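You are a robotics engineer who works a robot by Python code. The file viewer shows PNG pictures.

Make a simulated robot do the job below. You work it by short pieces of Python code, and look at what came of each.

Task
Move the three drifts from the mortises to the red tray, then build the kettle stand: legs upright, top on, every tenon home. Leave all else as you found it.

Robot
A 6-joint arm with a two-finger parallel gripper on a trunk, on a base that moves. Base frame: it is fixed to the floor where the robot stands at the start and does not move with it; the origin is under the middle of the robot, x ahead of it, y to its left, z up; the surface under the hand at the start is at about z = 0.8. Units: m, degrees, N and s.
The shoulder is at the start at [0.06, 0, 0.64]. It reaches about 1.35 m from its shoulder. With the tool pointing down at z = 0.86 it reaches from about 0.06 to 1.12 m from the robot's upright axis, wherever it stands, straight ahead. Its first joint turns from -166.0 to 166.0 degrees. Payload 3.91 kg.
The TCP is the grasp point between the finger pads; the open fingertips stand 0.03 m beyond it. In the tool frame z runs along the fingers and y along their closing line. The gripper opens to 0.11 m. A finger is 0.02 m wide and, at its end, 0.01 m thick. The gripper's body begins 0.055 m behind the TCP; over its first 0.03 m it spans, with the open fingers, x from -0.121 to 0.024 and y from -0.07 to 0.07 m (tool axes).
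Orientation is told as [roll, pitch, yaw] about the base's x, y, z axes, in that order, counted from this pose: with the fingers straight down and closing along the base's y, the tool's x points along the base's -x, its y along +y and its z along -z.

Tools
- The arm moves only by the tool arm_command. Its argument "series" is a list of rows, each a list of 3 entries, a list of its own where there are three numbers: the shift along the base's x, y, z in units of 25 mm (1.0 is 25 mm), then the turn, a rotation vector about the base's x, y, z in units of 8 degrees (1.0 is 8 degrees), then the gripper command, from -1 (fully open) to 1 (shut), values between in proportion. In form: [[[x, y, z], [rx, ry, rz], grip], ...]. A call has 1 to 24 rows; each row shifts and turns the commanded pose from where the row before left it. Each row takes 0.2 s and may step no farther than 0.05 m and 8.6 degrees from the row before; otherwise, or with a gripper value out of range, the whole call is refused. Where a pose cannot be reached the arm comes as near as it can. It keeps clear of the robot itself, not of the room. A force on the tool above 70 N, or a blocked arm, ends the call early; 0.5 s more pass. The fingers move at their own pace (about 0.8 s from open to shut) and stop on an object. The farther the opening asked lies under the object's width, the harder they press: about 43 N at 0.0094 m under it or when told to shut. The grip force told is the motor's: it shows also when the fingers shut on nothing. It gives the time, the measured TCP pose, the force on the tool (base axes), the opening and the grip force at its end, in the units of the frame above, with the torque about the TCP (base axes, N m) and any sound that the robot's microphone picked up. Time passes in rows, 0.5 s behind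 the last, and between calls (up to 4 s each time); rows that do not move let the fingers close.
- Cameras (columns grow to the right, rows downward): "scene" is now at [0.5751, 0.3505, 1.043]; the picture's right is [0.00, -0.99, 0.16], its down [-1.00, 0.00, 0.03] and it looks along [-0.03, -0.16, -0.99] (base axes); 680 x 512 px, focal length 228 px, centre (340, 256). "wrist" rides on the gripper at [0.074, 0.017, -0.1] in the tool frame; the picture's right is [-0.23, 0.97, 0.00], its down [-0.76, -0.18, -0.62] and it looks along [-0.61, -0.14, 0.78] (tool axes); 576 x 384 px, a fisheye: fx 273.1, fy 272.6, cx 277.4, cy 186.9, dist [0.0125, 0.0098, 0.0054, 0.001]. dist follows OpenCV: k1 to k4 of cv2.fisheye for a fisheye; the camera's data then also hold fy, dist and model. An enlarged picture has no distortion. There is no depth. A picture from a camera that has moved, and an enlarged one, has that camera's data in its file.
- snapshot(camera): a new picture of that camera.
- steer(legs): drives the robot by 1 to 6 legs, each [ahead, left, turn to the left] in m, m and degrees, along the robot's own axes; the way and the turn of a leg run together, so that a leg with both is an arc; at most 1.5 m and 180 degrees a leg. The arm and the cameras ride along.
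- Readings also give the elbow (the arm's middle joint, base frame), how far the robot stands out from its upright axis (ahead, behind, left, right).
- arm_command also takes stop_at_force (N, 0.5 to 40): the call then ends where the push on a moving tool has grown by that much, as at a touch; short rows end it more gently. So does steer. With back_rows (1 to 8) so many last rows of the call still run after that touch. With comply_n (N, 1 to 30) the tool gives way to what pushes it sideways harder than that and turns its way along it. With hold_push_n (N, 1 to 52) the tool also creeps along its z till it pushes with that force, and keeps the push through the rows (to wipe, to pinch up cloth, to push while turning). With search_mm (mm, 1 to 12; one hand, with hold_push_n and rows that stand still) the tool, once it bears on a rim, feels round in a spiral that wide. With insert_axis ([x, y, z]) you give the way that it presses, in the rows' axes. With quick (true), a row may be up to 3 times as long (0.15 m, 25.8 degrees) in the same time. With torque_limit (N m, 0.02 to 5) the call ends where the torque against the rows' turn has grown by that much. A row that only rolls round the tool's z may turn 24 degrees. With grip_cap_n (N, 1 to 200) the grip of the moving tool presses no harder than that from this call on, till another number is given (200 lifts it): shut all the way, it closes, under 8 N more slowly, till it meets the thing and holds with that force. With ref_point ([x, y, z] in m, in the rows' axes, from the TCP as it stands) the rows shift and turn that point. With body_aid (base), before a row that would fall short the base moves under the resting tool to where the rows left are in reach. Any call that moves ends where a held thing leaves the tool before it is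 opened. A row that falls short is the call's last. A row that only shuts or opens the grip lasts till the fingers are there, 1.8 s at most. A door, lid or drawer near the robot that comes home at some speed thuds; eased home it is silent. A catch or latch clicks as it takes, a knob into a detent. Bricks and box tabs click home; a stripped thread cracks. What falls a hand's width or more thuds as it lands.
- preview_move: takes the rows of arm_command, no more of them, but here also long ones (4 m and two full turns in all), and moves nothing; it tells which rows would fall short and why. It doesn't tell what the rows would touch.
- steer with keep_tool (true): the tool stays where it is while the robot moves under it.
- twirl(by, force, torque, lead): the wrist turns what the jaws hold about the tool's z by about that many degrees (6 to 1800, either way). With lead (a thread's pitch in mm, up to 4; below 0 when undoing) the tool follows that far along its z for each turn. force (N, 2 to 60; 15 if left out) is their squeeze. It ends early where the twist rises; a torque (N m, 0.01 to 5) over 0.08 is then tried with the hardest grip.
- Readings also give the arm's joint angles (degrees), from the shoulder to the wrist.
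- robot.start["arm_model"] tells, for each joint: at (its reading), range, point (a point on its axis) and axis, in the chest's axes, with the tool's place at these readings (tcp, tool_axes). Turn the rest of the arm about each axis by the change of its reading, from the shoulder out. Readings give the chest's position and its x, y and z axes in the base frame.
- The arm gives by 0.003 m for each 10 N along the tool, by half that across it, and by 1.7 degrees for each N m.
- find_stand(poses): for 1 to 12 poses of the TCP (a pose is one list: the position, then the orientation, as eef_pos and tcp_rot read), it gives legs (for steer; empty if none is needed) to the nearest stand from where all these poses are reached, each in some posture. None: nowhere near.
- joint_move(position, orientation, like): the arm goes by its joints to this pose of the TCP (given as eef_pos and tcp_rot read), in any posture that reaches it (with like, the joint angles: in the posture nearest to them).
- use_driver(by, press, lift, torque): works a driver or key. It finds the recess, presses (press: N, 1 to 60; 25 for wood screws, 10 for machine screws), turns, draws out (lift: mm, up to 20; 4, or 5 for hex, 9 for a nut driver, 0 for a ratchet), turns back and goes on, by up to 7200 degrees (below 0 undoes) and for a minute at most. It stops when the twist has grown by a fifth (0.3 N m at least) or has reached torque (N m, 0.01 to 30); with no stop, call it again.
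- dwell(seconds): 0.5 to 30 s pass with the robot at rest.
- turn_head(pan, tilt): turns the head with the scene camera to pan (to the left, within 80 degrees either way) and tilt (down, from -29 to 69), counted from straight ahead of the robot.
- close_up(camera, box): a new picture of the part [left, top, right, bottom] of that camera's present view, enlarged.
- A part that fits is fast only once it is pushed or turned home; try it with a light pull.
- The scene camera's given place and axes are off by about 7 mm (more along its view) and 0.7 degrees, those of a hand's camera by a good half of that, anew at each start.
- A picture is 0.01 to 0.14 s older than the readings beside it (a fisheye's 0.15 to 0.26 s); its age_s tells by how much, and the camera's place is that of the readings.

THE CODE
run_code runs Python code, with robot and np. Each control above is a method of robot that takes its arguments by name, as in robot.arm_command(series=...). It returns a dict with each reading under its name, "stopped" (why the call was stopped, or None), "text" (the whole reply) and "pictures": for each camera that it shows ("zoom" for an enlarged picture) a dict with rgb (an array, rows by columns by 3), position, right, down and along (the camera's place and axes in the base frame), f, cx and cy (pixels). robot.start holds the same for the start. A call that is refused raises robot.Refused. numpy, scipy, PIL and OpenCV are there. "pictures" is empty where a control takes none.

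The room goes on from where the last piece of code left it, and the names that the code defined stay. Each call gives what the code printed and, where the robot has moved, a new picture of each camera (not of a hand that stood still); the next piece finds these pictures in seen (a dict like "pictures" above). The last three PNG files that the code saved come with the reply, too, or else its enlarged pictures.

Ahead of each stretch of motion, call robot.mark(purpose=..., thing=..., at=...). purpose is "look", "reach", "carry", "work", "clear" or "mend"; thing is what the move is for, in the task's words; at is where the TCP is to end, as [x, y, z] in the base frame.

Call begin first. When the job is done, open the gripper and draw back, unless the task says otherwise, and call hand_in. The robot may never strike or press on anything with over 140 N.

Request:
begin()

```text
The code runs in /workdir/runs/start0.
time_s: 0.0
eef_pos: [0.4685, 0.3679, 1.0109]
tcp_rot: [0.0, 0.0, 0.0]
contact_force: [0.6, 0.2, 0.6]
wrist_torque: [0.01, -0.06, 0.01]
finger_gap: 0.1097
grasp_force: 0.1
joint angles: [-42.0, -4.8, 0.0, 101.4, 0.0, 83.3, 42.0]
elbow: [0.0562, -0.0014, 1.2346]
robot x, y, heading: [-0.0023, 0.0016, 0.3]
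stands out: [0.592, 0.305, 0.437, 0.305]
chest position: [0.061, -0.0007, 0.6393]
chest axes: [[1.0, 0.0, -0.0022], [0.0, 1.0, -0.0011], [0.0022, 0.0011, 1.0]]
head pan, tilt: [-9.4, 1.4]
at 0 s; pictures: scene, wrist
```

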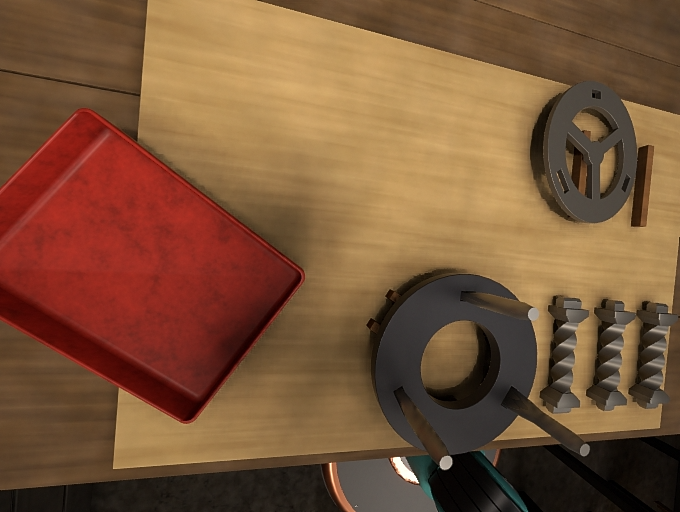

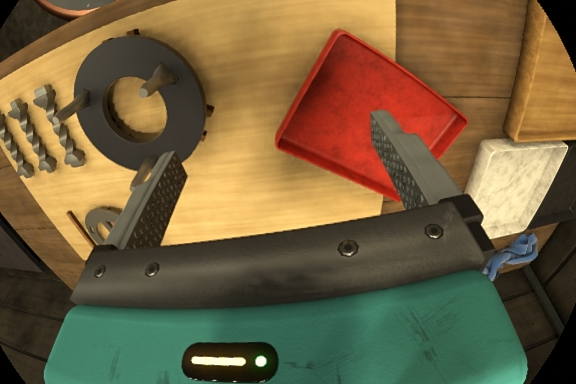

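```python
import json
s=robot.start
for k,v in s.items():
    if k not in('pictures','text'): print(k,v)
for c,p in s['pictures'].items():
    print(c,{k:(v if k!='rgb' else v.shape) for k,v in p.items()})
from PIL import Image
def save(p,name): Image.fromarray(np.asarray(p['rgb']).astype(np.uint8)).save(name)
z1=robot.close_up(camera='scene',box=[350,250,610,490]); print(z1['text']); save(z1['pictures']['zoom'],'a.png')
z2=robot.close_up(camera='scene',box=[520,270,680,430]); save(z2['pictures']['zoom'],'b.png')
z3=robot.close_up(camera='scene',box=[510,70,680,240]); save(z3['pictures']['zoom'],'c.png')
print({k:(v if k!='rgb' else v.shape) for k,v in z1['pictures']['zoom'].items()})
```

```text
stopped None
time_s 0.0
eef_pos [0.4685, 0.3679, 1.0109]
tcp_rot [0.0, 0.0, 0.0]
contact_force [0.6, 0.2, 0.6]
wrist_torque [0.01, -0.06, 0.01]
finger_gap 0.1097
grasp_force 0.1
joint angles [-42.0, -4.8, 0.0, 101.4, 0.0, 83.3, 42.0]
elbow [0.0562, -0.0014, 1.2346]
robot x, y, heading [-0.0023, 0.0016, 0.3]
stands out [0.592, 0.305, 0.437, 0.305]
chest position [0.061, -0.0007, 0.6393]
chest axes [[1.0, 0.0, -0.0022], [0.0, 1.0, -0.0011], [0.0022, 0.0011, 1.0]]
head pan, tilt [-9.4, 1.4]
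arm_model {'at': [-42.05, -4.8, 0.0, 101.41, -0.01, 83.29, 42.04], 'range': [[-164.0, 164.0], [-84.0, 118.0], [0.0, 0.0], [2.0, 147.0], [-164.0, 164.0], [-115.0, 115.0], [-172.0, 172.0]], 'point': [[-0.0011, -0.0006, -0.1493], [-0.0014, -0.0007, 0.0007], [-0.0128, -0.0109, 0.1778], [-0.0053, -0.0037, 0.5952], [0.1278, 0.1163, 0.6214], [0.4023, 0.3639, 0.5794], [0.4026, 0.364, 0.5094]], 'axis': [[0.0022, 0.0011, -1.0], [-0.6697, 0.7426, -0.0006], [0.0, 0.0, 0.0], [-0.6697, 0.7426, -0.0006], [0.7379, 0.6654, -0.1129], [-0.6697, 0.7426, -0.0009], [0.0035, 0.0021, -1.0]], 'slides': [False, False, False, False, False, False, False], 'tcp': [0.4031, 0.3643, 0.3744], 'tool_axes': [[-1.0, -0.0001, -0.0035], [-0.0001, 1.0, 0.002], [0.0035, 0.0021, -1.0]]}
scene {'position': array([0.5751, 0.3505, 1.043 ]), 'right': array([ 2.000e-04, -9.866e-01,  1.634e-01]), 'down': array([-0.9997,  0.004 ,  0.0257]), 'along': array([-0.026 , -0.1634, -0.9862]), 'f': 227.9, 'cx': 340.0, 'cy': 256.0, 'age_s': 0.031, 'rgb': (512, 680, 3)}
wrist {'position': array([0.3937, 0.3841, 1.1097]), 'right': array([ 0.2256,  0.9742, -0.0014]), 'down': array([ 0.7619, -0.1756,  0.6234]), 'along': array([ 0.6071, -0.1418, -0.7818]), 'f': 273.1, 'cx': 277.4, 'cy': 186.9, 'fy': 272.6, 'dist': array([0.0125, 0.0098, 0.0054, 0.001 ]), 'model': 'fisheye', 'age_s': 0.249, 'rgb': (384, 576, 3)}
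2.13 times; it has an f, cx and cy of its own
{'position': array([0.5751, 0.3505, 1.043 ]), 'right': array([ 2.000e-04, -9.866e-01,  1.634e-01]), 'down': array([-0.9997,  0.004 ,  0.0257]), 'along': array([-0.026 , -0.1634, -0.9862]), 'f': 486.1, 'cx': 41.3, 'cy': 12.8, 'age_s': 0.031, 'rgb': (512, 680, 3)}
at 0 s; pictures: a.png, b.png, c.png
```

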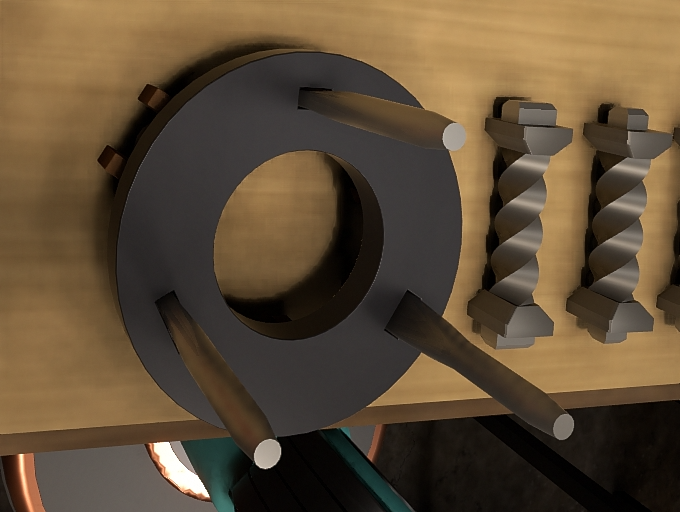

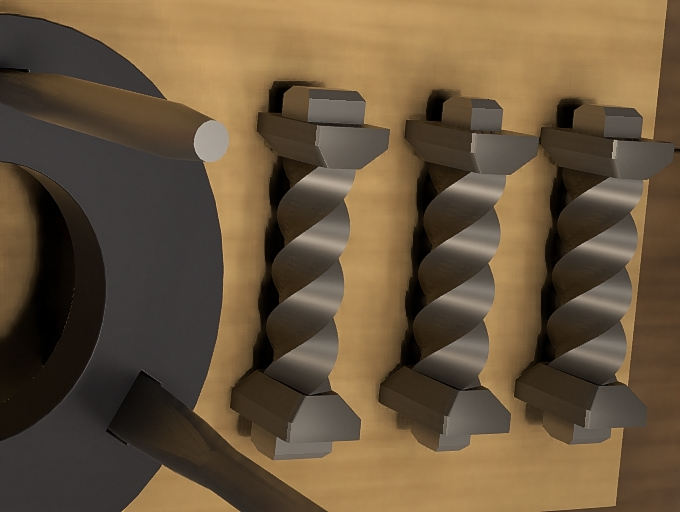

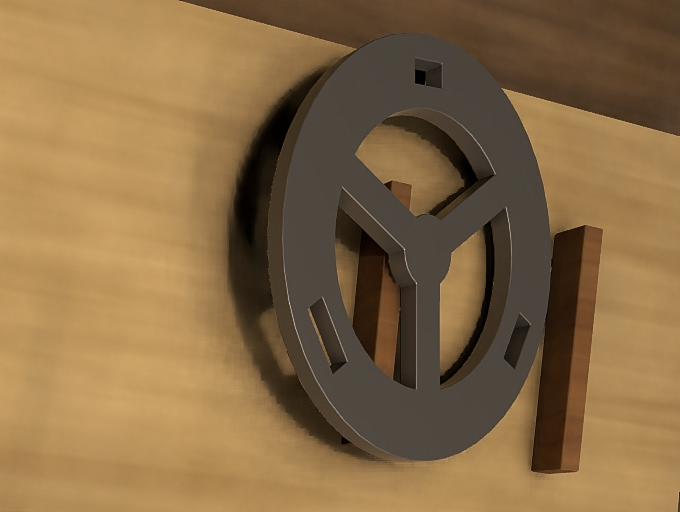

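```python
import cv2
def zoom(cam,box,name=None):
    p=robot.close_up(camera=cam,box=[int(round(b)) for b in box])['pictures']['zoom']
    if name: save(p,name)
    return p
def ray(p,u,v):
    if p.get('model')=='fisheye':
        K=np.array([[p['f'],0,p['cx']],[0,p['fy'],p['cy']],[0,0,1.]])
        q=cv2.fisheye.undistortPoints(np.array([[[u,v]]],float),K,np.array(p['dist'],float))[0,0]
    else: q=[(u-p['cx'])/p['f'],(v-p['cy'])/p.get('fy',p['f'])]
    d=q[0]*np.array(p['right'])+q[1]*np.array(p['down'])+np.array(p['along'])
    return np.array(p['position']),d/np.linalg.norm(d)
def onz(p,u,v,z):
    o,d=ray(p,u,v); return o+d*(z-o[2])/d[2]
def proj(p,P):
    P=np.atleast_2d(P)-np.array(p['position'])
    R=np.array([p['right'],p['down'],p['along']]); c=P@R.T
    if p.get('model')=='fisheye':
        r=np.hypot(c[:,0],c[:,1]); th=np.arctan2(r,c[:,2]); k=p['dist']
        td=th*(1+k[0]*th**2+k[1]*th**4+k[2]*th**6+k[3]*th**8)
        return np.c_[p['cx']+p['f']*td*c[:,0]/r,p['cy']+p['fy']*td*c[:,1]/r]
    return np.c_[p['cx']+p['f']*c[:,0]/c[:,2],p['cy']+p.get('fy',p['f'])*c[:,1]/c[:,2]]
def tri(obs):
    A=np.zeros((3,3));b=np.zeros(3);rs=[]
    for p,u,v in obs:
        o,d=ray(p,u,v);M=np.eye(3)-np.outer(d,d);A+=M;b+=M@o;rs.append((o,M))
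    X=np.linalg.solve(A,b)
    return X,[float(np.linalg.norm(M@(X-o))) for o,M in rs]
def info(p): return {k:(v if k!='rgb' else v.shape) for k,v in p.items()}
w1=zoom('wrist',[40,20,250,180],'a.png');print(info(w1))
w2=zoom('wrist',[0,80,130,185],'b.png');print(info(w2))
w3=zoom('wrist',[40,180,160,270],'c.png');print(info(w3))
```

```text
{'position': array([0.3937, 0.3841, 1.1097]), 'right': array([ 0.2256,  0.9742, -0.0014]), 'down': array([ 0.7619, -0.1756,  0.6234]), 'along': array([ 0.6071, -0.1418, -0.7818]), 'f': 456.5, 'cx': 621.8, 'cy': 512.6, 'age_s': 0.249, 'rgb': (576, 576, 3)}
{'position': array([0.3937, 0.3841, 1.1097]), 'right': array([ 0.2256,  0.9742, -0.0014]), 'down': array([ 0.7619, -0.1756,  0.6234]), 'along': array([ 0.6071, -0.1418, -0.7818]), 'f': 554.2, 'cx': 906.0, 'cy': 464.9, 'age_s': 0.249, 'rgb': (576, 576, 3)}
{'position': array([0.3937, 0.3841, 1.1097]), 'right': array([ 0.2256,  0.9742, -0.0014]), 'down': array([ 0.7619, -0.1756,  0.6234]), 'along': array([ 0.6071, -0.1418, -0.7818]), 'f': 778.9, 'cx': 931.8, 'cy': 137.4, 'age_s': 0.249, 'rgb': (576, 576, 3)}
at 0 s; pictures: a.png, b.png, c.png
```

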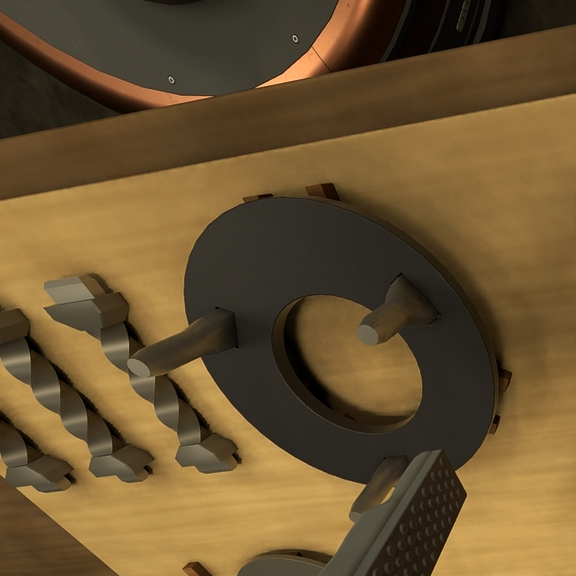

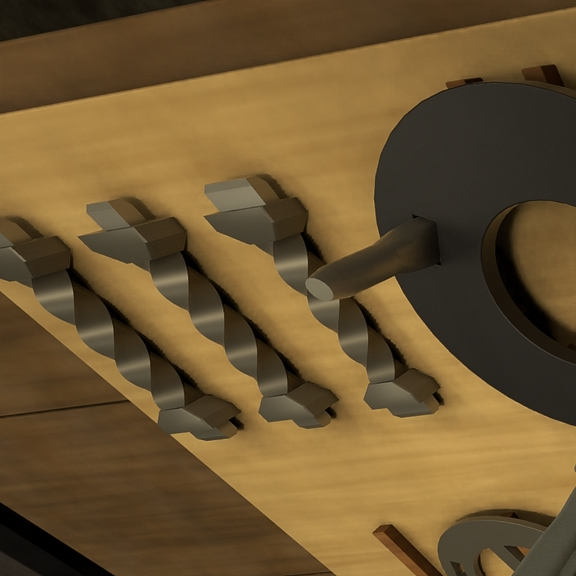

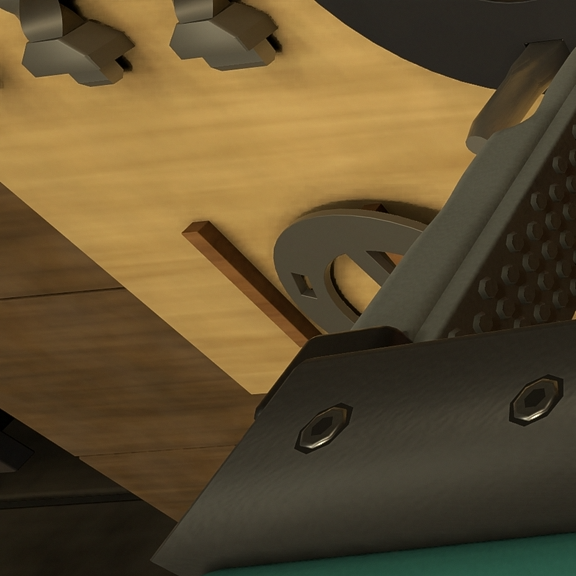

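```python
np.set_printoptions(precision=4,suppress=True,linewidth=160)
Z1=z1['pictures']['zoom'];Z2=z2['pictures']['zoom'];Z3=z3['pictures']['zoom']
S0=robot.start['pictures']['scene'];W0=robot.start['pictures']['wrist']
print('B',tri([(Z1,563.5,426),(w1,138,367)]))
print('C',tri([(Z1,267,453.5),(w1,369,334)]))
print('A',tri([(Z1,454.5,136),(w3,477,145)]))
print('mortB c1',tri([(Z1,408,290.5),(w1,238,347)]))
print('mortB c2',tri([(Z1,385,329),(w1,234,312)]))
print('mortC c1',tri([(Z1,156,299),(w1,441,317)]))
print('batten end',tri([(Z3,579,470),(w3,182,233)]))
print('tray c',tri([(S0,305,275),(W0,275,143)]))
print('tray c',tri([(S0,190,423),(W0,337,28)]))
print('tray c',tri([(S0,84,108),(W0,468,122)]))
a=zoom('scene',[520,75,670,235]);
a=zoom('scene',[540,285,625,420],'a.png');b=zoom('scene',[590,285,680,420],'b.png');c=zoom('scene',[380,360,480,480],'c.png')
print(info(a))
```

```text
B (array([0.4215, 0.1406, 0.9022]), [0.004392488939553919, 0.004392488939554096])
C (array([0.4311, 0.2578, 0.9045]), [0.003124294352699291, 0.003124294352699335])
A (array([0.5275, 0.1852, 0.899 ]), [0.00397327069100862, 0.003973270691008503])
mortB c1 (array([0.4326, 0.1378, 0.8388]), [0.0036700273512885054, 0.0036700273512884295])
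mortB c2 (array([0.4151, 0.1506, 0.8392]), [0.003557664447252638, 0.0035576644472527143])
mortC c1 (array([0.4427, 0.2669, 0.8416]), [0.0013643514540694027, 0.0013643514540693335])
batten end (array([ 0.6057, -0.0978,  0.8067]), [0.004471013374699043, 0.004471013374699078])
tray c (array([0.5508, 0.3462, 0.8221]), [0.0018207723448349952, 0.0018207723448349581])
tray c (array([0.4305, 0.4381, 0.8392]), [0.004916499926522574, 0.004916499926522584])
tray c (array([ 1.6433,  1.968 , -0.9815]), [0.007992180340102809, 0.007992180340103234])
{'position': array([0.5751, 0.3505, 1.043 ]), 'right': array([ 0.0002, -0.9866,  0.1634]), 'down': array([-0.9997,  0.004 ,  0.0257]), 'along': array([-0.026 , -0.1634, -0.9862]), 'f': 864.2, 'cx': -579.7, 'cy': -110.0, 'age_s': 0.031, 'rgb': (512, 680, 3)}
at 0 s; pictures: a.png, b.png, c.png
```

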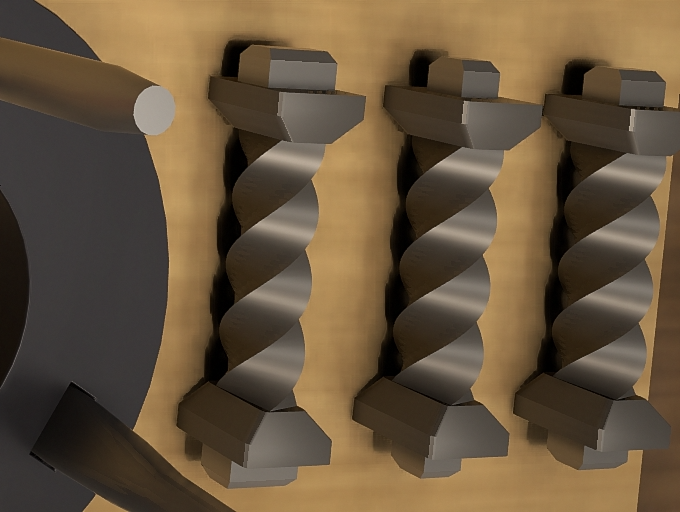

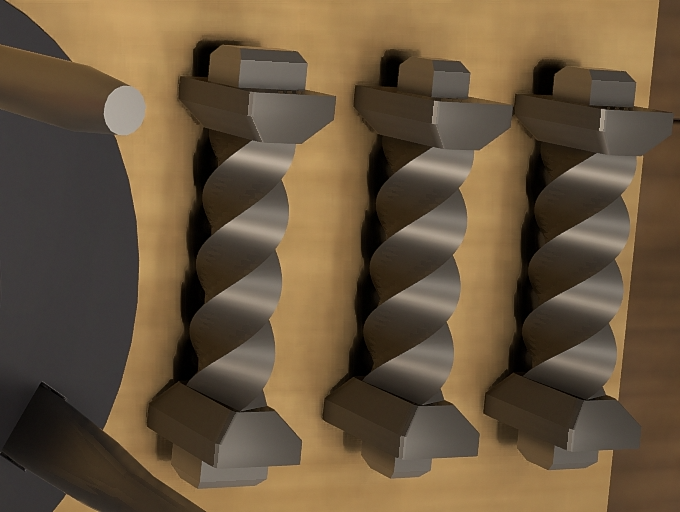

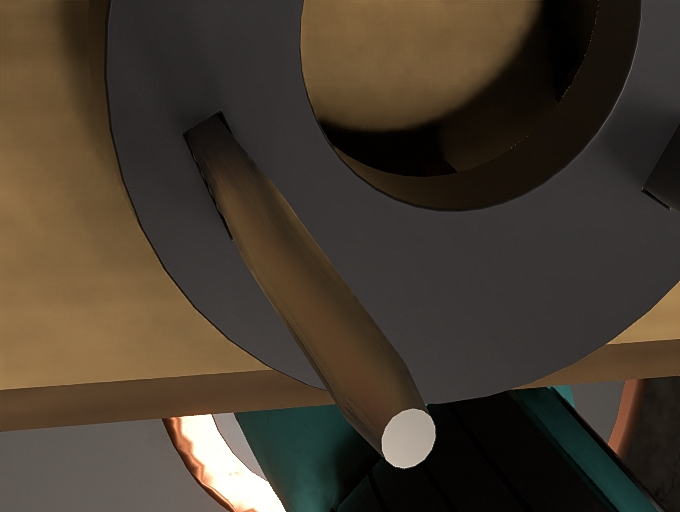

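```python
L1f=zoom('scene',[535,275,648,360],'a.png');L1n=zoom('scene',[530,350,643,435],'b.png');print(info(L1f),info(L1n))
wl=zoom('wrist',[0,75,70,145],'c.png');print(info(wl))
```

```text
{'position': array([0.5751, 0.3505, 1.043 ]), 'right': array([ 0.0002, -0.9866,  0.1634]), 'down': array([-0.9997,  0.004 ,  0.0257]), 'along': array([-0.026 , -0.1634, -0.9862]), 'f': 1371.3, 'cx': -1173.5, 'cy': -114.1, 'age_s': 0.031, 'rgb': (512, 680, 3)} {'position': array([0.5751, 0.3505, 1.043 ]), 'right': array([ 0.0002, -0.9866,  0.1634]), 'down': array([-0.9997,  0.004 ,  0.0257]), 'along': array([-0.026 , -0.1634, -0.9862]), 'f': 1371.3, 'cx': -1143.4, 'cy': -565.4, 'age_s': 0.031, 'rgb': (512, 680, 3)}
{'position': array([0.3937, 0.3841, 1.1097]), 'right': array([ 0.2256,  0.9742, -0.0014]), 'down': array([ 0.7619, -0.1756,  0.6234]), 'along': array([ 0.6071, -0.1418, -0.7818]), 'f': 817.2, 'cx': 1346.0, 'cy': 637.8, 'age_s': 0.249, 'rgb': (576, 576, 3)}
at 0 s; pictures: a.png, b.png, c.png
```

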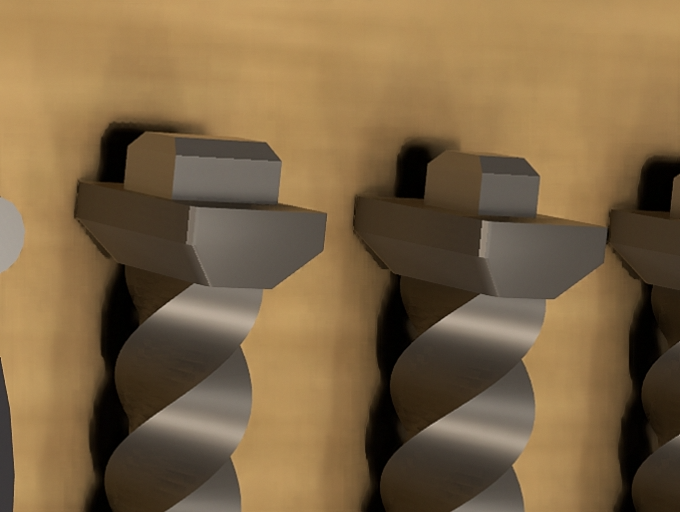

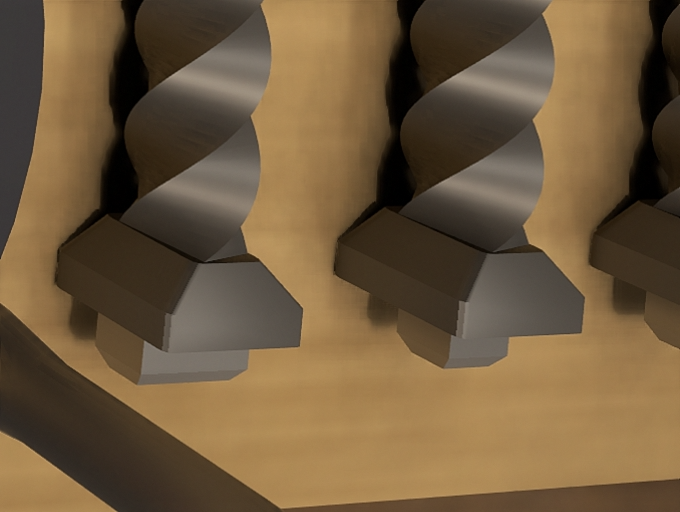

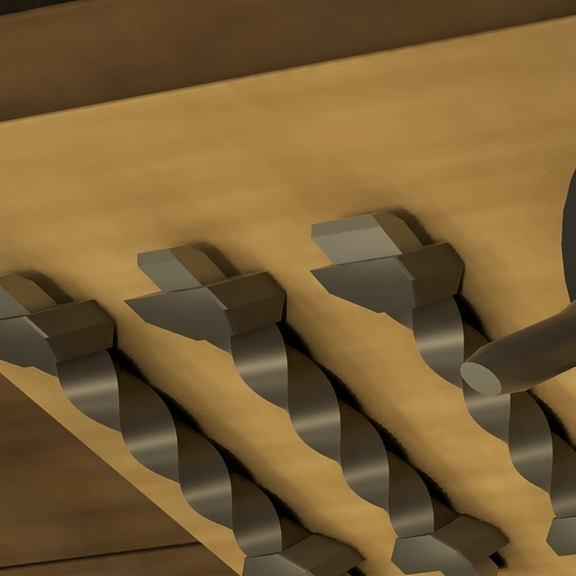

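```python
from scipy.optimize import least_squares
from scipy.spatial.transform import Rotation as Rot
def legpts(q):
    x,y,yaw,h,hz,L,ff,fn,w,t,lf,ln,cl,cw,wn,tn=q
    f=[((L,h,hz),(191,206)),((L,-h,hz),(326,213)),((L-ff,h,hz),(188,244)),((L-ff,-h,hz),(324,248)),((L,h,-hz),(77,180)),((L-ff,h,-hz),(75,213)),
       ((L+lf-cl,w,t),(175,154)),((L+lf-cl,-w,t),(281,161)),((L+lf,w-cw,t-cw),(177,138)),((L+lf,-w+cw,t-cw),(266,142)),((L,w,-t),(124,189)),((L+lf-cl,w,-t),(127,146)),((L+lf,w-cw,-t+cw),(144,131))]
    n=[((-L,h,hz),(165,351)),((-L,-h,hz),(300,346)),((-L+fn,h,hz),(168,314)),((-L+fn,-h,hz),(303,309)),((-L,h,-hz),(55,285)),((-L+fn,h,-hz),(58,251)),
       ((-L-ln+cl,wn,tn),(142,375)),((-L-ln+cl,-wn,tn),(247,370)),((-L-ln,wn-cw,tn-cw),(139,384)),((-L-ln,-wn+cw,tn-cw),(230,379)),((-L-ln+cl,wn,-tn),(96,340)),((-L-ln,wn-cw,-tn+cw),(109,365))]
    R=Rot.from_euler('z',yaw).as_matrix();c=np.array([x,y,0.8+hz]);r=[]
    for P,uv in f: r+=list(proj(L1f,c+R@np.array(P))[0]-uv)
    for P,uv in n: r+=list(proj(L1n,c+R@np.array(P))[0]-uv)
    return np.array(r)
o=least_squares(legpts,[0.43,0.05,0,.018,.018,.06,.007,.007,.014,.007,.012,.012,.003,.002,.014,.007],x_scale=0.01)
print(dict(zip('x,y,yaw,h,hz,L,ff,fn,w,t,lf,ln,cl,cw,wn,tn'.split(','),np.round(o.x,4))),np.abs(o.fun).max())
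def ortho(p,z,x0,x1,y0,y1,res=0.0005):
    xs=np.arange(x1,x0,-res);ys=np.arange(y1,y0,-res)
    X,Y=np.meshgrid(xs,ys,indexing='ij');P=np.c_[X.ravel(),Y.ravel(),np.full(X.size,z)]
    uv=proj(p,P).astype(np.float32)
    return cv2.remap(np.asarray(p['rgb']).astype(np.uint8),uv[:,0].reshape(X.shape),uv[:,1].reshape(X.shape),cv2.INTER_CUBIC)
for uv in [(305,275),(190,423),(84,108)]: print('tray',[onz(S0,*uv,z) for z in(0.83,0.84,0.85)])
for uv in [(275,143),(337,28),(468,122)]: print('trayW',[onz(W0,*uv,z) for z in(0.83,0.84,0.85)])
for uv in [(113,468),(660,428),(147,0),(0,490),(600,440)]: print('mat',onz(S0,*uv,0.8))
for uv in [(428,74),(329,335),(517,341),(427,250)]: print('top',[onz(Z3,*uv,z) for z in(0.81,0.82,0.83)])
Image.fromarray(ortho(S0,0.82,0.3,0.9,-0.2,0.65,0.001)).save('a.png')
Image.fromarray(ortho(Z3,0.82,0.55,0.85,-0.15,0.15,0.0004)).save('b.png')
Image.fromarray(ortho(W0,0.82,0.2,0.9,-0.2,0.9,0.001)).save('c.png')
```

```text
{'x': np.float64(0.4438), 'y': np.float64(0.0283), 'yaw': np.float64(-0.0841), 'h': np.float64(0.0167), 'hz': np.float64(0.0105), 'L': np.float64(0.0597), 'ff': np.float64(0.0072), 'fn': np.float64(0.0075), 'w': np.float64(0.013), 't': np.float64(0.0045), 'lf': np.float64(0.0124), 'ln': np.float64(0.0121), 'cl': np.float64(0.0034), 'cw': np.float64(0.0017), 'wn': np.float64(0.013), 'tn': np.float64(0.0046)} 2.7099863288764254
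tray [array([0.552 , 0.3481, 0.83  ]), array([0.5531, 0.3482, 0.84  ]), array([0.5542, 0.3483, 0.85  ])]
tray [array([0.4248, 0.4474, 0.83  ]), array([0.4318, 0.4428, 0.84  ]), array([0.4389, 0.4383, 0.85  ])]
tray [array([0.6869, 0.5197, 0.83  ]), array([0.6817, 0.5117, 0.84  ]), array([0.6764, 0.5038, 0.85  ])]
trayW [array([0.5462, 0.3455, 0.83  ]), array([0.5407, 0.3469, 0.84  ]), array([0.5353, 0.3482, 0.85  ])]
trayW [array([0.4301, 0.4351, 0.83  ]), array([0.4288, 0.4332, 0.84  ]), array([0.4275, 0.4314, 0.85  ])]
trayW [array([0.5616, 0.5972, 0.83  ]), array([0.5556, 0.5896, 0.84  ]), array([0.5496, 0.582 , 0.85  ])]
mat [0.3686 0.5283 0.8   ]
mat [ 0.318  -0.1589  0.8   ]
mat [0.8062 0.4911 0.8   ]
mat [0.3626 0.6155 0.8   ]
mat [ 0.3153 -0.0506  0.8   ]
top [array([ 0.7689, -0.0118,  0.81  ]), array([0.7606, 0.0037, 0.82  ]), array([0.7522, 0.0193, 0.83  ])]
top [array([0.6595, 0.0343, 0.81  ]), array([0.6559, 0.0479, 0.82  ]), array([0.6523, 0.0615, 0.83  ])]
top [array([ 0.6617, -0.0634,  0.81  ]), array([ 0.658 , -0.0457,  0.82  ]), array([ 0.6543, -0.0279,  0.83  ])]
top [array([ 0.697 , -0.0139,  0.81  ]), array([0.6918, 0.0017, 0.82  ]), array([0.6866, 0.0173, 0.83  ])]
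at 0 s; pictures: a.png, b.png, c.png
```

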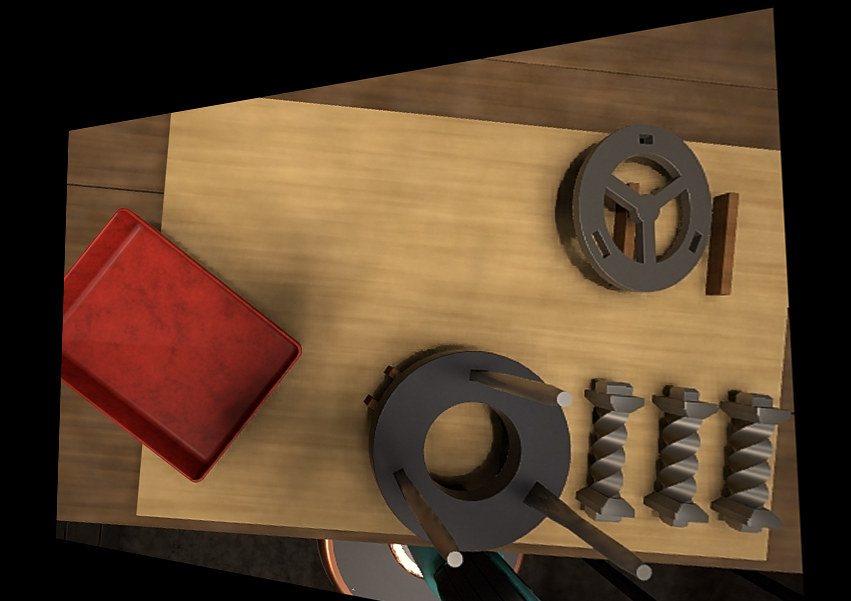

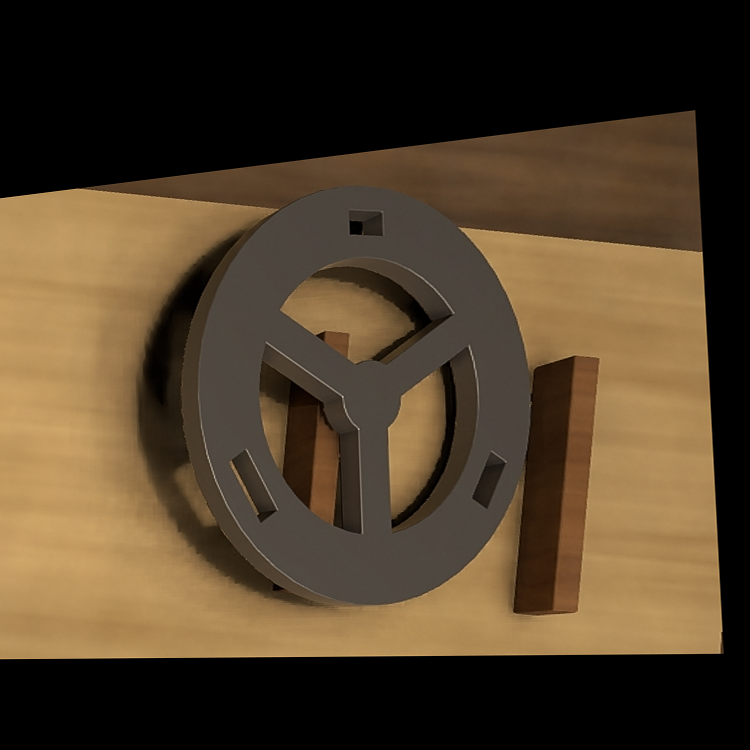

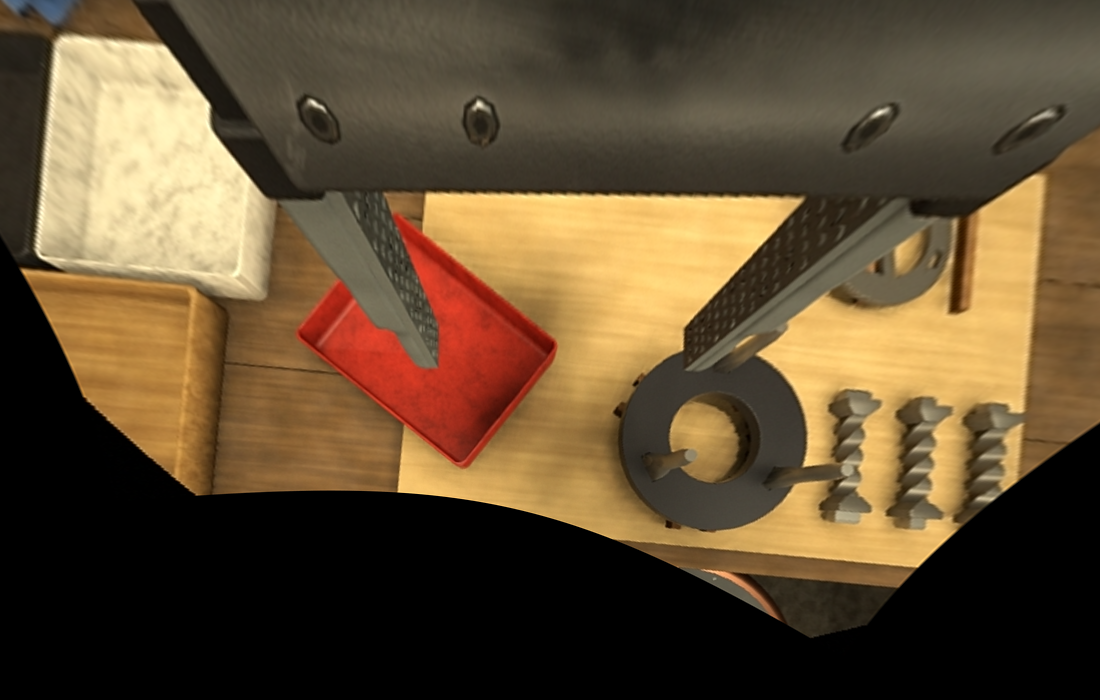

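```python
R0=np.diag([-1.,1,-1])
def RM(rpy): return Rot.from_euler('xyz',rpy,degrees=True).as_matrix()@R0
def RPY(R): return Rot.from_matrix(R@R0).as_euler('xyz',degrees=True)
def G(gap): return float(np.clip(1-2*gap/0.11,-1,1))
class St: pass
st=St(); st.last=robot.start; st.g=-1.0; LOG=[]
def cur(): return np.array(st.last['eef_pos'],float),RM(st.last['tcp_rot'])
def show(r):
    print({k:r.get(k) for k in('time_s','stopped','eef_pos','tcp_rot','contact_force','wrist_torque','finger_gap','grasp_force','joint angles')})
    for l in r['text'].split('\n'):
        if not l.split(':')[0] in('time_s','eef_pos','tcp_rot','contact_force','wrist_torque','finger_gap','grasp_force','joint angles','elbow','robot x, y, heading','stands out','chest position','chest axes','head pan, tilt'): print('  >',l)
def plan(wps,v=0.035,w=7.0,start=None,g0=None,smooth=0.12):
    # wps: (pos,R,grip); one flowing path with eased ends
    p,R=start if start is not None else cur(); g=st.g if g0 is None else g0
    P=[p];Rs=[R];Gs=[g]
    for a,b,c in wps: P.append(np.array(a,float));Rs.append(Rs[-1] if b is None else b);Gs.append(Gs[-1] if c is None else c)
    d=[max(np.linalg.norm(P[i+1]-P[i])/v,np.degrees(Rot.from_matrix(Rs[i+1]@Rs[i].T).magnitude())/w,1e-3) for i in range(len(P)-1)]
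    T=np.r_[0,np.cumsum(d)]
    n=int(np.ceil(T[-1]+1.0)); wt=np.ones(n)
    if n>=3: wt[0]=wt[-1]=0.5
    ts=np.r_[0,np.cumsum(wt)]/wt.sum()*T[-1]; ts[-1]=T[-1]
    from scipy.spatial.transform import Slerp
    sl=Slerp(T,Rot.from_matrix(Rs));P=np.array(P)
    pp=np.c_[[np.interp(ts,T,P[:,k]) for k in range(3)]].T; rr=sl(np.clip(ts,0,T[-1])); gg=np.interp(ts,T,Gs)
    return [[((pp[i+1]-pp[i])/0.025).tolist(),((rr[i+1]*rr[i].inv()).as_rotvec(degrees=True)/8).tolist(),float(gg[i+1])] for i in range(n)]
def run(rows,**kw):
    for i in range(0,len(rows),24):
        r=robot.arm_command(series=rows[i:i+24],**kw); st.last=r; st.g=rows[i:i+24][-1][2]; LOG.append(r); show(r)
        if r['stopped']: break
    return r
def go(wps,v=0.035,w=7.0,**kw): return run(plan(wps,v,w),**kw)
def pv(poses,start=None):
    p,R=cur();rows=[]
    for a,b in poses:
        rows.append([((np.array(a)-p)/0.025).tolist(),(Rot.from_matrix(b@R.T).as_rotvec(degrees=True)/8).tolist(),st.g]);p,R=np.array(a),b
    print(robot.preview_move(series=rows)['text'])
robot.mark(purpose='look',thing='kettle stand',at=list(cur()[0]))
r=robot.turn_head(pan=-35,tilt=20); st.last=r; show(r)
S1=robot.snapshot(camera='scene')['pictures']['scene'];print(info(S1))
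RC=RM([0,40,115]); gC=np.array([0.431,0.258,0.878])
pv([(gC-0.085*RC[:,2],RC),(gC-0.012*RC[:,2],RC)])
RA=RM([0,40,-8]); gA=np.array([0.5275,0.185,0.878]);pv([(gA-0.012*RA[:,2]+[0,0,0.05],RA),(gA-0.012*RA[:,2],RA)])
RB=RM([0,40,55]); gB=np.array([0.4215,0.141,0.878]);pv([(gB-0.012*RB[:,2]+[0,0,0.05],RB),(gB-0.012*RB[:,2],RB)])
RT=RM([0,-45,51]);pv([([0.57,0.49,0.88],RT),([0.57,0.49,0.83],RT)])
```

```text
{'time_s': 1.3, 'stopped': None, 'eef_pos': [0.4685, 0.3679, 1.0106], 'tcp_rot': [-0.1, 0.1, 0.0], 'contact_force': [0.0, 0.8, 0.4], 'wrist_torque': [0.03, -0.02, 0.04], 'finger_gap': 0.1097, 'grasp_force': 0.2, 'joint angles': [-42.0, -4.8, 0.0, 101.4, 0.0, 83.3, 42.0]}
{'position': array([0.5426, 0.3088, 1.0575]), 'right': array([ 0.0011, -0.8186,  0.5744]), 'down': array([-0.9393,  0.1962,  0.2815]), 'along': array([-0.3431, -0.5398, -0.7687]), 'f': 227.9, 'cx': 340.0, 'cy': 256.0, 'age_s': 0.035, 'rgb': (512, 680, 3)}
every row is in reach
every row is in reach
every row is in reach
every row is in reach
at 1 s; pictures: scene, wrist
```

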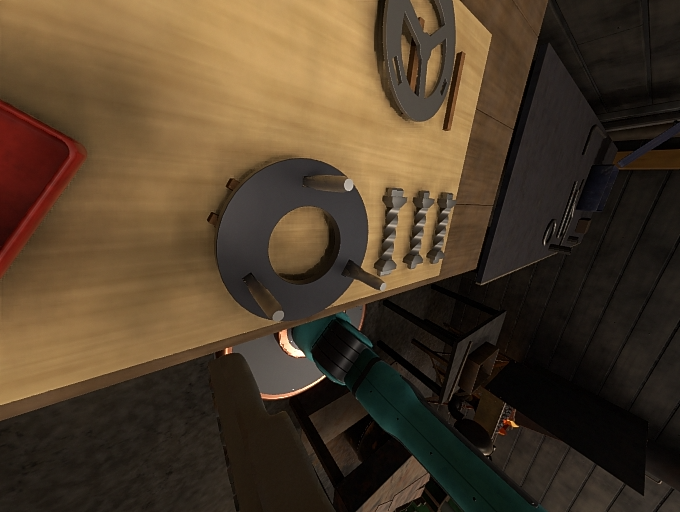

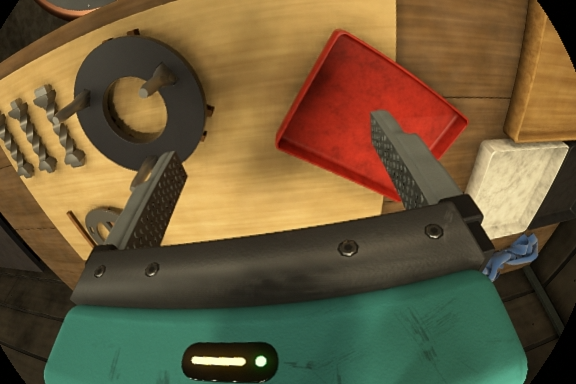

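```python
s1a=zoom('scene',[200,150,400,330],'a.png')
s1b=zoom('scene',[360,180,473,285],'b.png')
s1c=zoom('scene',[360,0,510,135],'c.png')
```

```text
at 1 s; pictures: a.png, b.png, c.png
```

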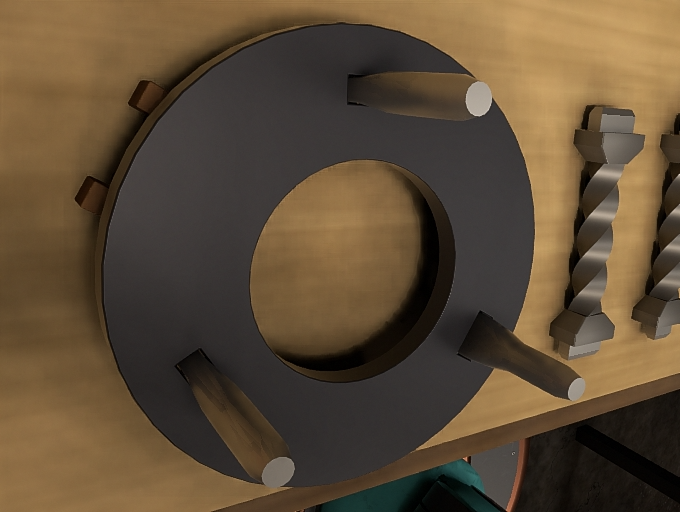

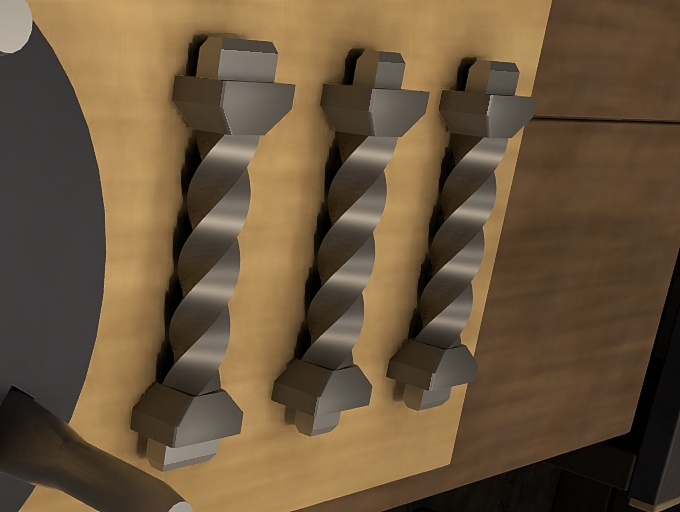

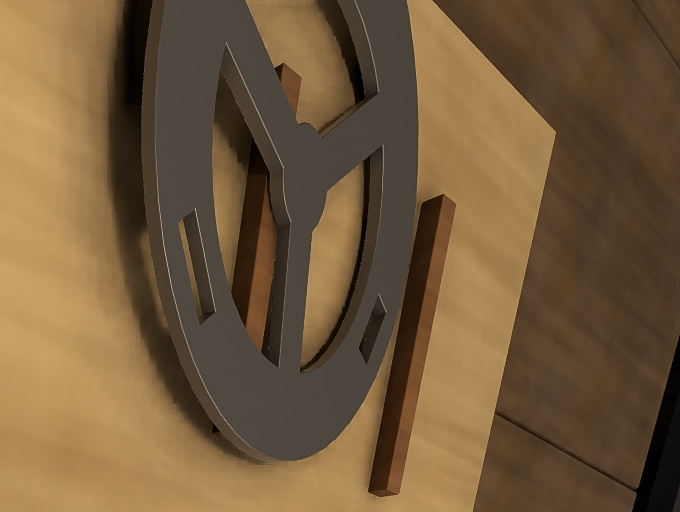

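```python
pre=gC-0.085*RC[:,2]
robot.mark(purpose='reach',thing='drift',at=list(gC-0.012*RC[:,2]))
r=go([(pre,RC,G(0.05))])
def snap(c): return robot.snapshot(camera=c)['pictures'][c]
W1=snap('wrist');S2=snap('scene');T1=cur();print(info(W1));print(info(S2))
```

```text
{'time_s': 6.3, 'stopped': None, 'eef_pos': [0.4054, 0.3042, 0.944], 'tcp_rot': [0.0, 39.9, 114.7], 'contact_force': [-1.1, 0.0, -0.4], 'wrist_torque': [0.0, -0.03, -0.01], 'finger_gap': 0.0513, 'grasp_force': 0.0, 'joint angles': [-55.7, -6.6, 0.0, 115.1, -33.5, 93.9, -54.5]}
  > joints allow a turn about the tool's z of: [220.0, -110.0]
{'position': array([0.3867, 0.304 , 1.0673]), 'right': array([-0.9581, -0.2475, -0.1446]), 'down': array([-0.2485,  0.9685, -0.0113]), 'along': array([ 0.1429,  0.0251, -0.9894]), 'f': 273.1, 'cx': 277.4, 'cy': 186.9, 'fy': 272.6, 'dist': array([0.0125, 0.0098, 0.0054, 0.001 ]), 'model': 'fisheye', 'age_s': 0.243, 'rgb': (384, 576, 3)}
{'position': array([0.4207, 0.4086, 0.9333]), 'right': array([0.5908, 0.6768, 0.4392]), 'down': array([ 0.0486, -0.5732,  0.8179]), 'along': array([ 0.8054, -0.4619, -0.3716]), 'f': 227.9, 'cx': 340.0, 'cy': 256.0, 'age_s': 0.026, 'rgb': (512, 680, 3)}
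at 6 s; pictures: scene, wrist
```

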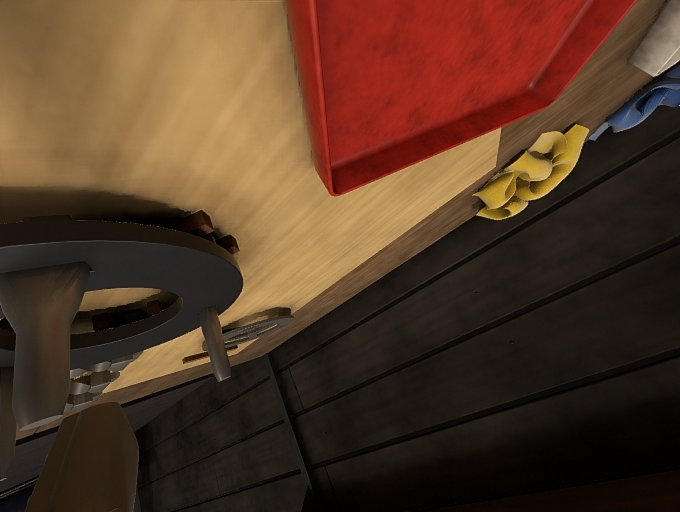

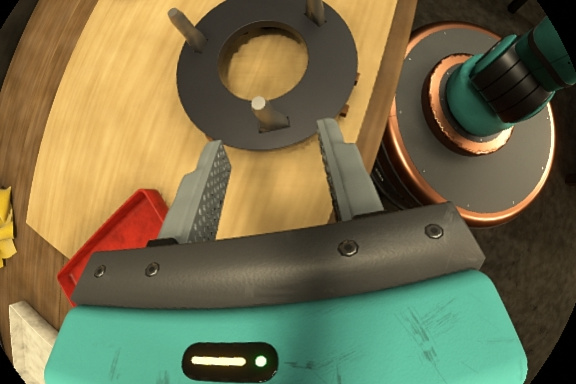

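```python
def intool(p,T):
    P,R=T; return R.T@(np.array(p['position'])-P),R.T@np.array([p['right'],p['down'],p['along']]).T
T0=(np.array(robot.start['eef_pos']),RM(robot.start['tcp_rot']))
for n,p,T in[('S0',S0,T0),('S1',S1,T0),('S2',S2,T1),('W0',W0,T0),('W1',W1,T1)]: a,b=intool(p,T);print(n,a,b[:,2],b[:,0])
robot.mark(purpose='look',thing='drift',at=list(cur()[0]))
r=robot.turn_head(pan=0,tilt=28); st.last=r; show(r)
S3=snap('scene');W1b=snap('wrist');T1b=cur();print(info(S3));print(info(W1b));print(intool(S3,T1b))
w1a=zoom('wrist',[160,0,370,160],'a.png')
w1c=zoom('wrist',[225,75,310,150],'b.png')
```

```text
S0 [-0.1066 -0.0174 -0.0321] [ 0.026  -0.1634  0.9862] [-0.0002 -0.9866 -0.1634]
S1 [-0.0741 -0.0591 -0.0466] [ 0.3431 -0.5398  0.7687] [-0.0011 -0.8186 -0.5744]
S2 [-0.0747 -0.0575 -0.0485] [ 0.3418 -0.5387  0.7701] [-0.0006 -0.8196 -0.573 ]
W0 [ 0.0748  0.0162 -0.0988] [-0.6071 -0.1418  0.7818] [-0.2256  0.9742  0.0014]
W1 [ 0.0732  0.0171 -0.0995] [-0.6063 -0.1403  0.7827] [-0.2274  0.9739 -0.0016]
{'time_s': 7.7, 'stopped': None, 'eef_pos': [0.4054, 0.3042, 0.944], 'tcp_rot': [0.0, 39.9, 114.7], 'contact_force': [0.3, -0.6, 0.2], 'wrist_torque': [0.01, 0.01, 0.0], 'finger_gap': 0.0513, 'grasp_force': 0.0, 'joint angles': [-55.7, -6.6, 0.0, 115.1, -33.4, 93.9, -54.5]}
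{'position': array([0.3767, 0.3655, 0.93  ]), 'right': array([ 0.9087,  0.4174, -0.0013]), 'down': array([ 0.1587, -0.3427,  0.9259]), 'along': array([ 0.3861, -0.8416, -0.3777]), 'f': 227.9, 'cx': 340.0, 'cy': 256.0, 'age_s': 0.04, 'rgb': (512, 680, 3)}
{'position': array([0.3867, 0.304 , 1.0673]), 'right': array([-0.9582, -0.2473, -0.1444]), 'down': array([-0.2483,  0.9686, -0.0113]), 'along': array([ 0.1427,  0.025 , -0.9894]), 'f': 273.1, 'cx': 277.4, 'cy': 186.9, 'fy': 272.6, 'dist': array([0.0125, 0.0098, 0.0054, 0.001 ]), 'model': 'fisheye', 'age_s': 0.224, 'rgb': (384, 576, 3)}
(array([-0.0609,  0.0005, -0.0327]), array([[-0.0004,  0.8836,  0.4681],
       [-1.    , -0.001 ,  0.0009],
       [ 0.0013, -0.4681,  0.8837]]))
at 8 s; pictures: scene, wrist, a.png, b.png
```

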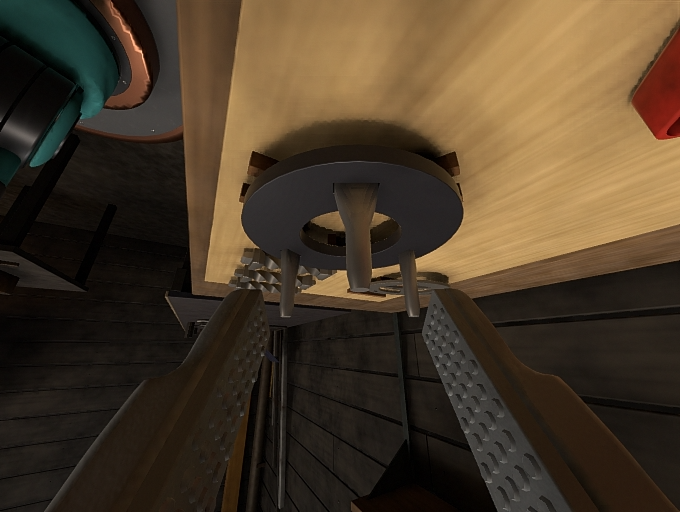

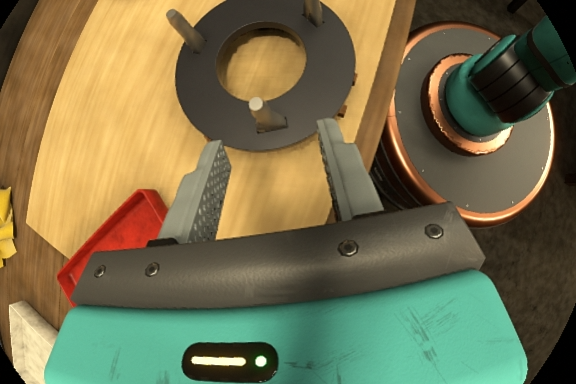

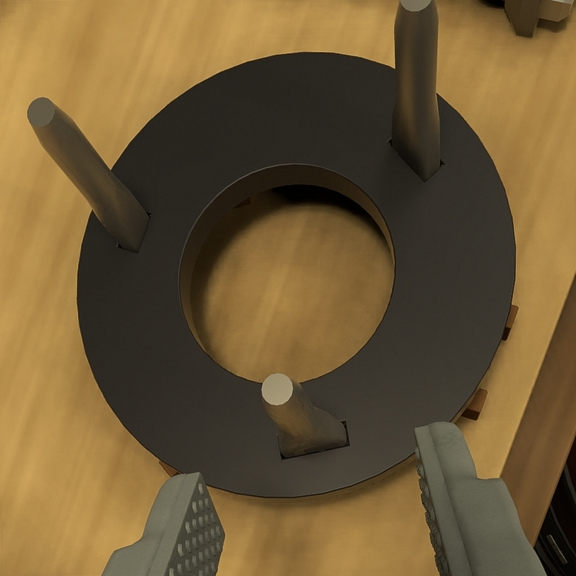

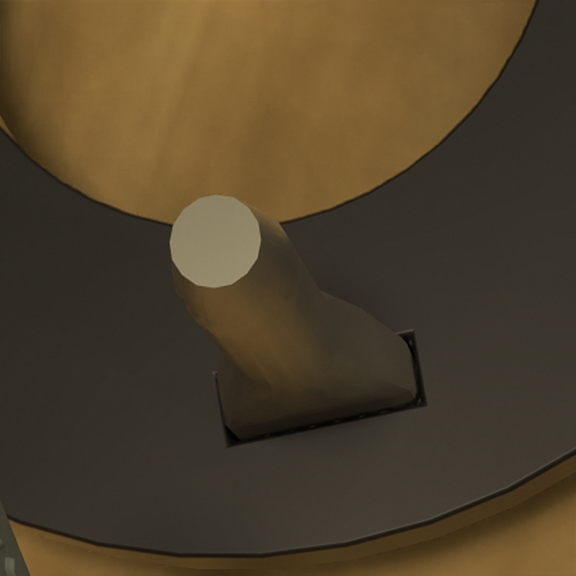

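```python
s3a=zoom('scene',[225,140,475,328],'a.png')
s3b=zoom('scene',[215,265,475,460],'b.png')
w1f=zoom('wrist',[190,100,360,200],'c.png')
```

```text
at 8 s; pictures: a.png, b.png, c.png
```

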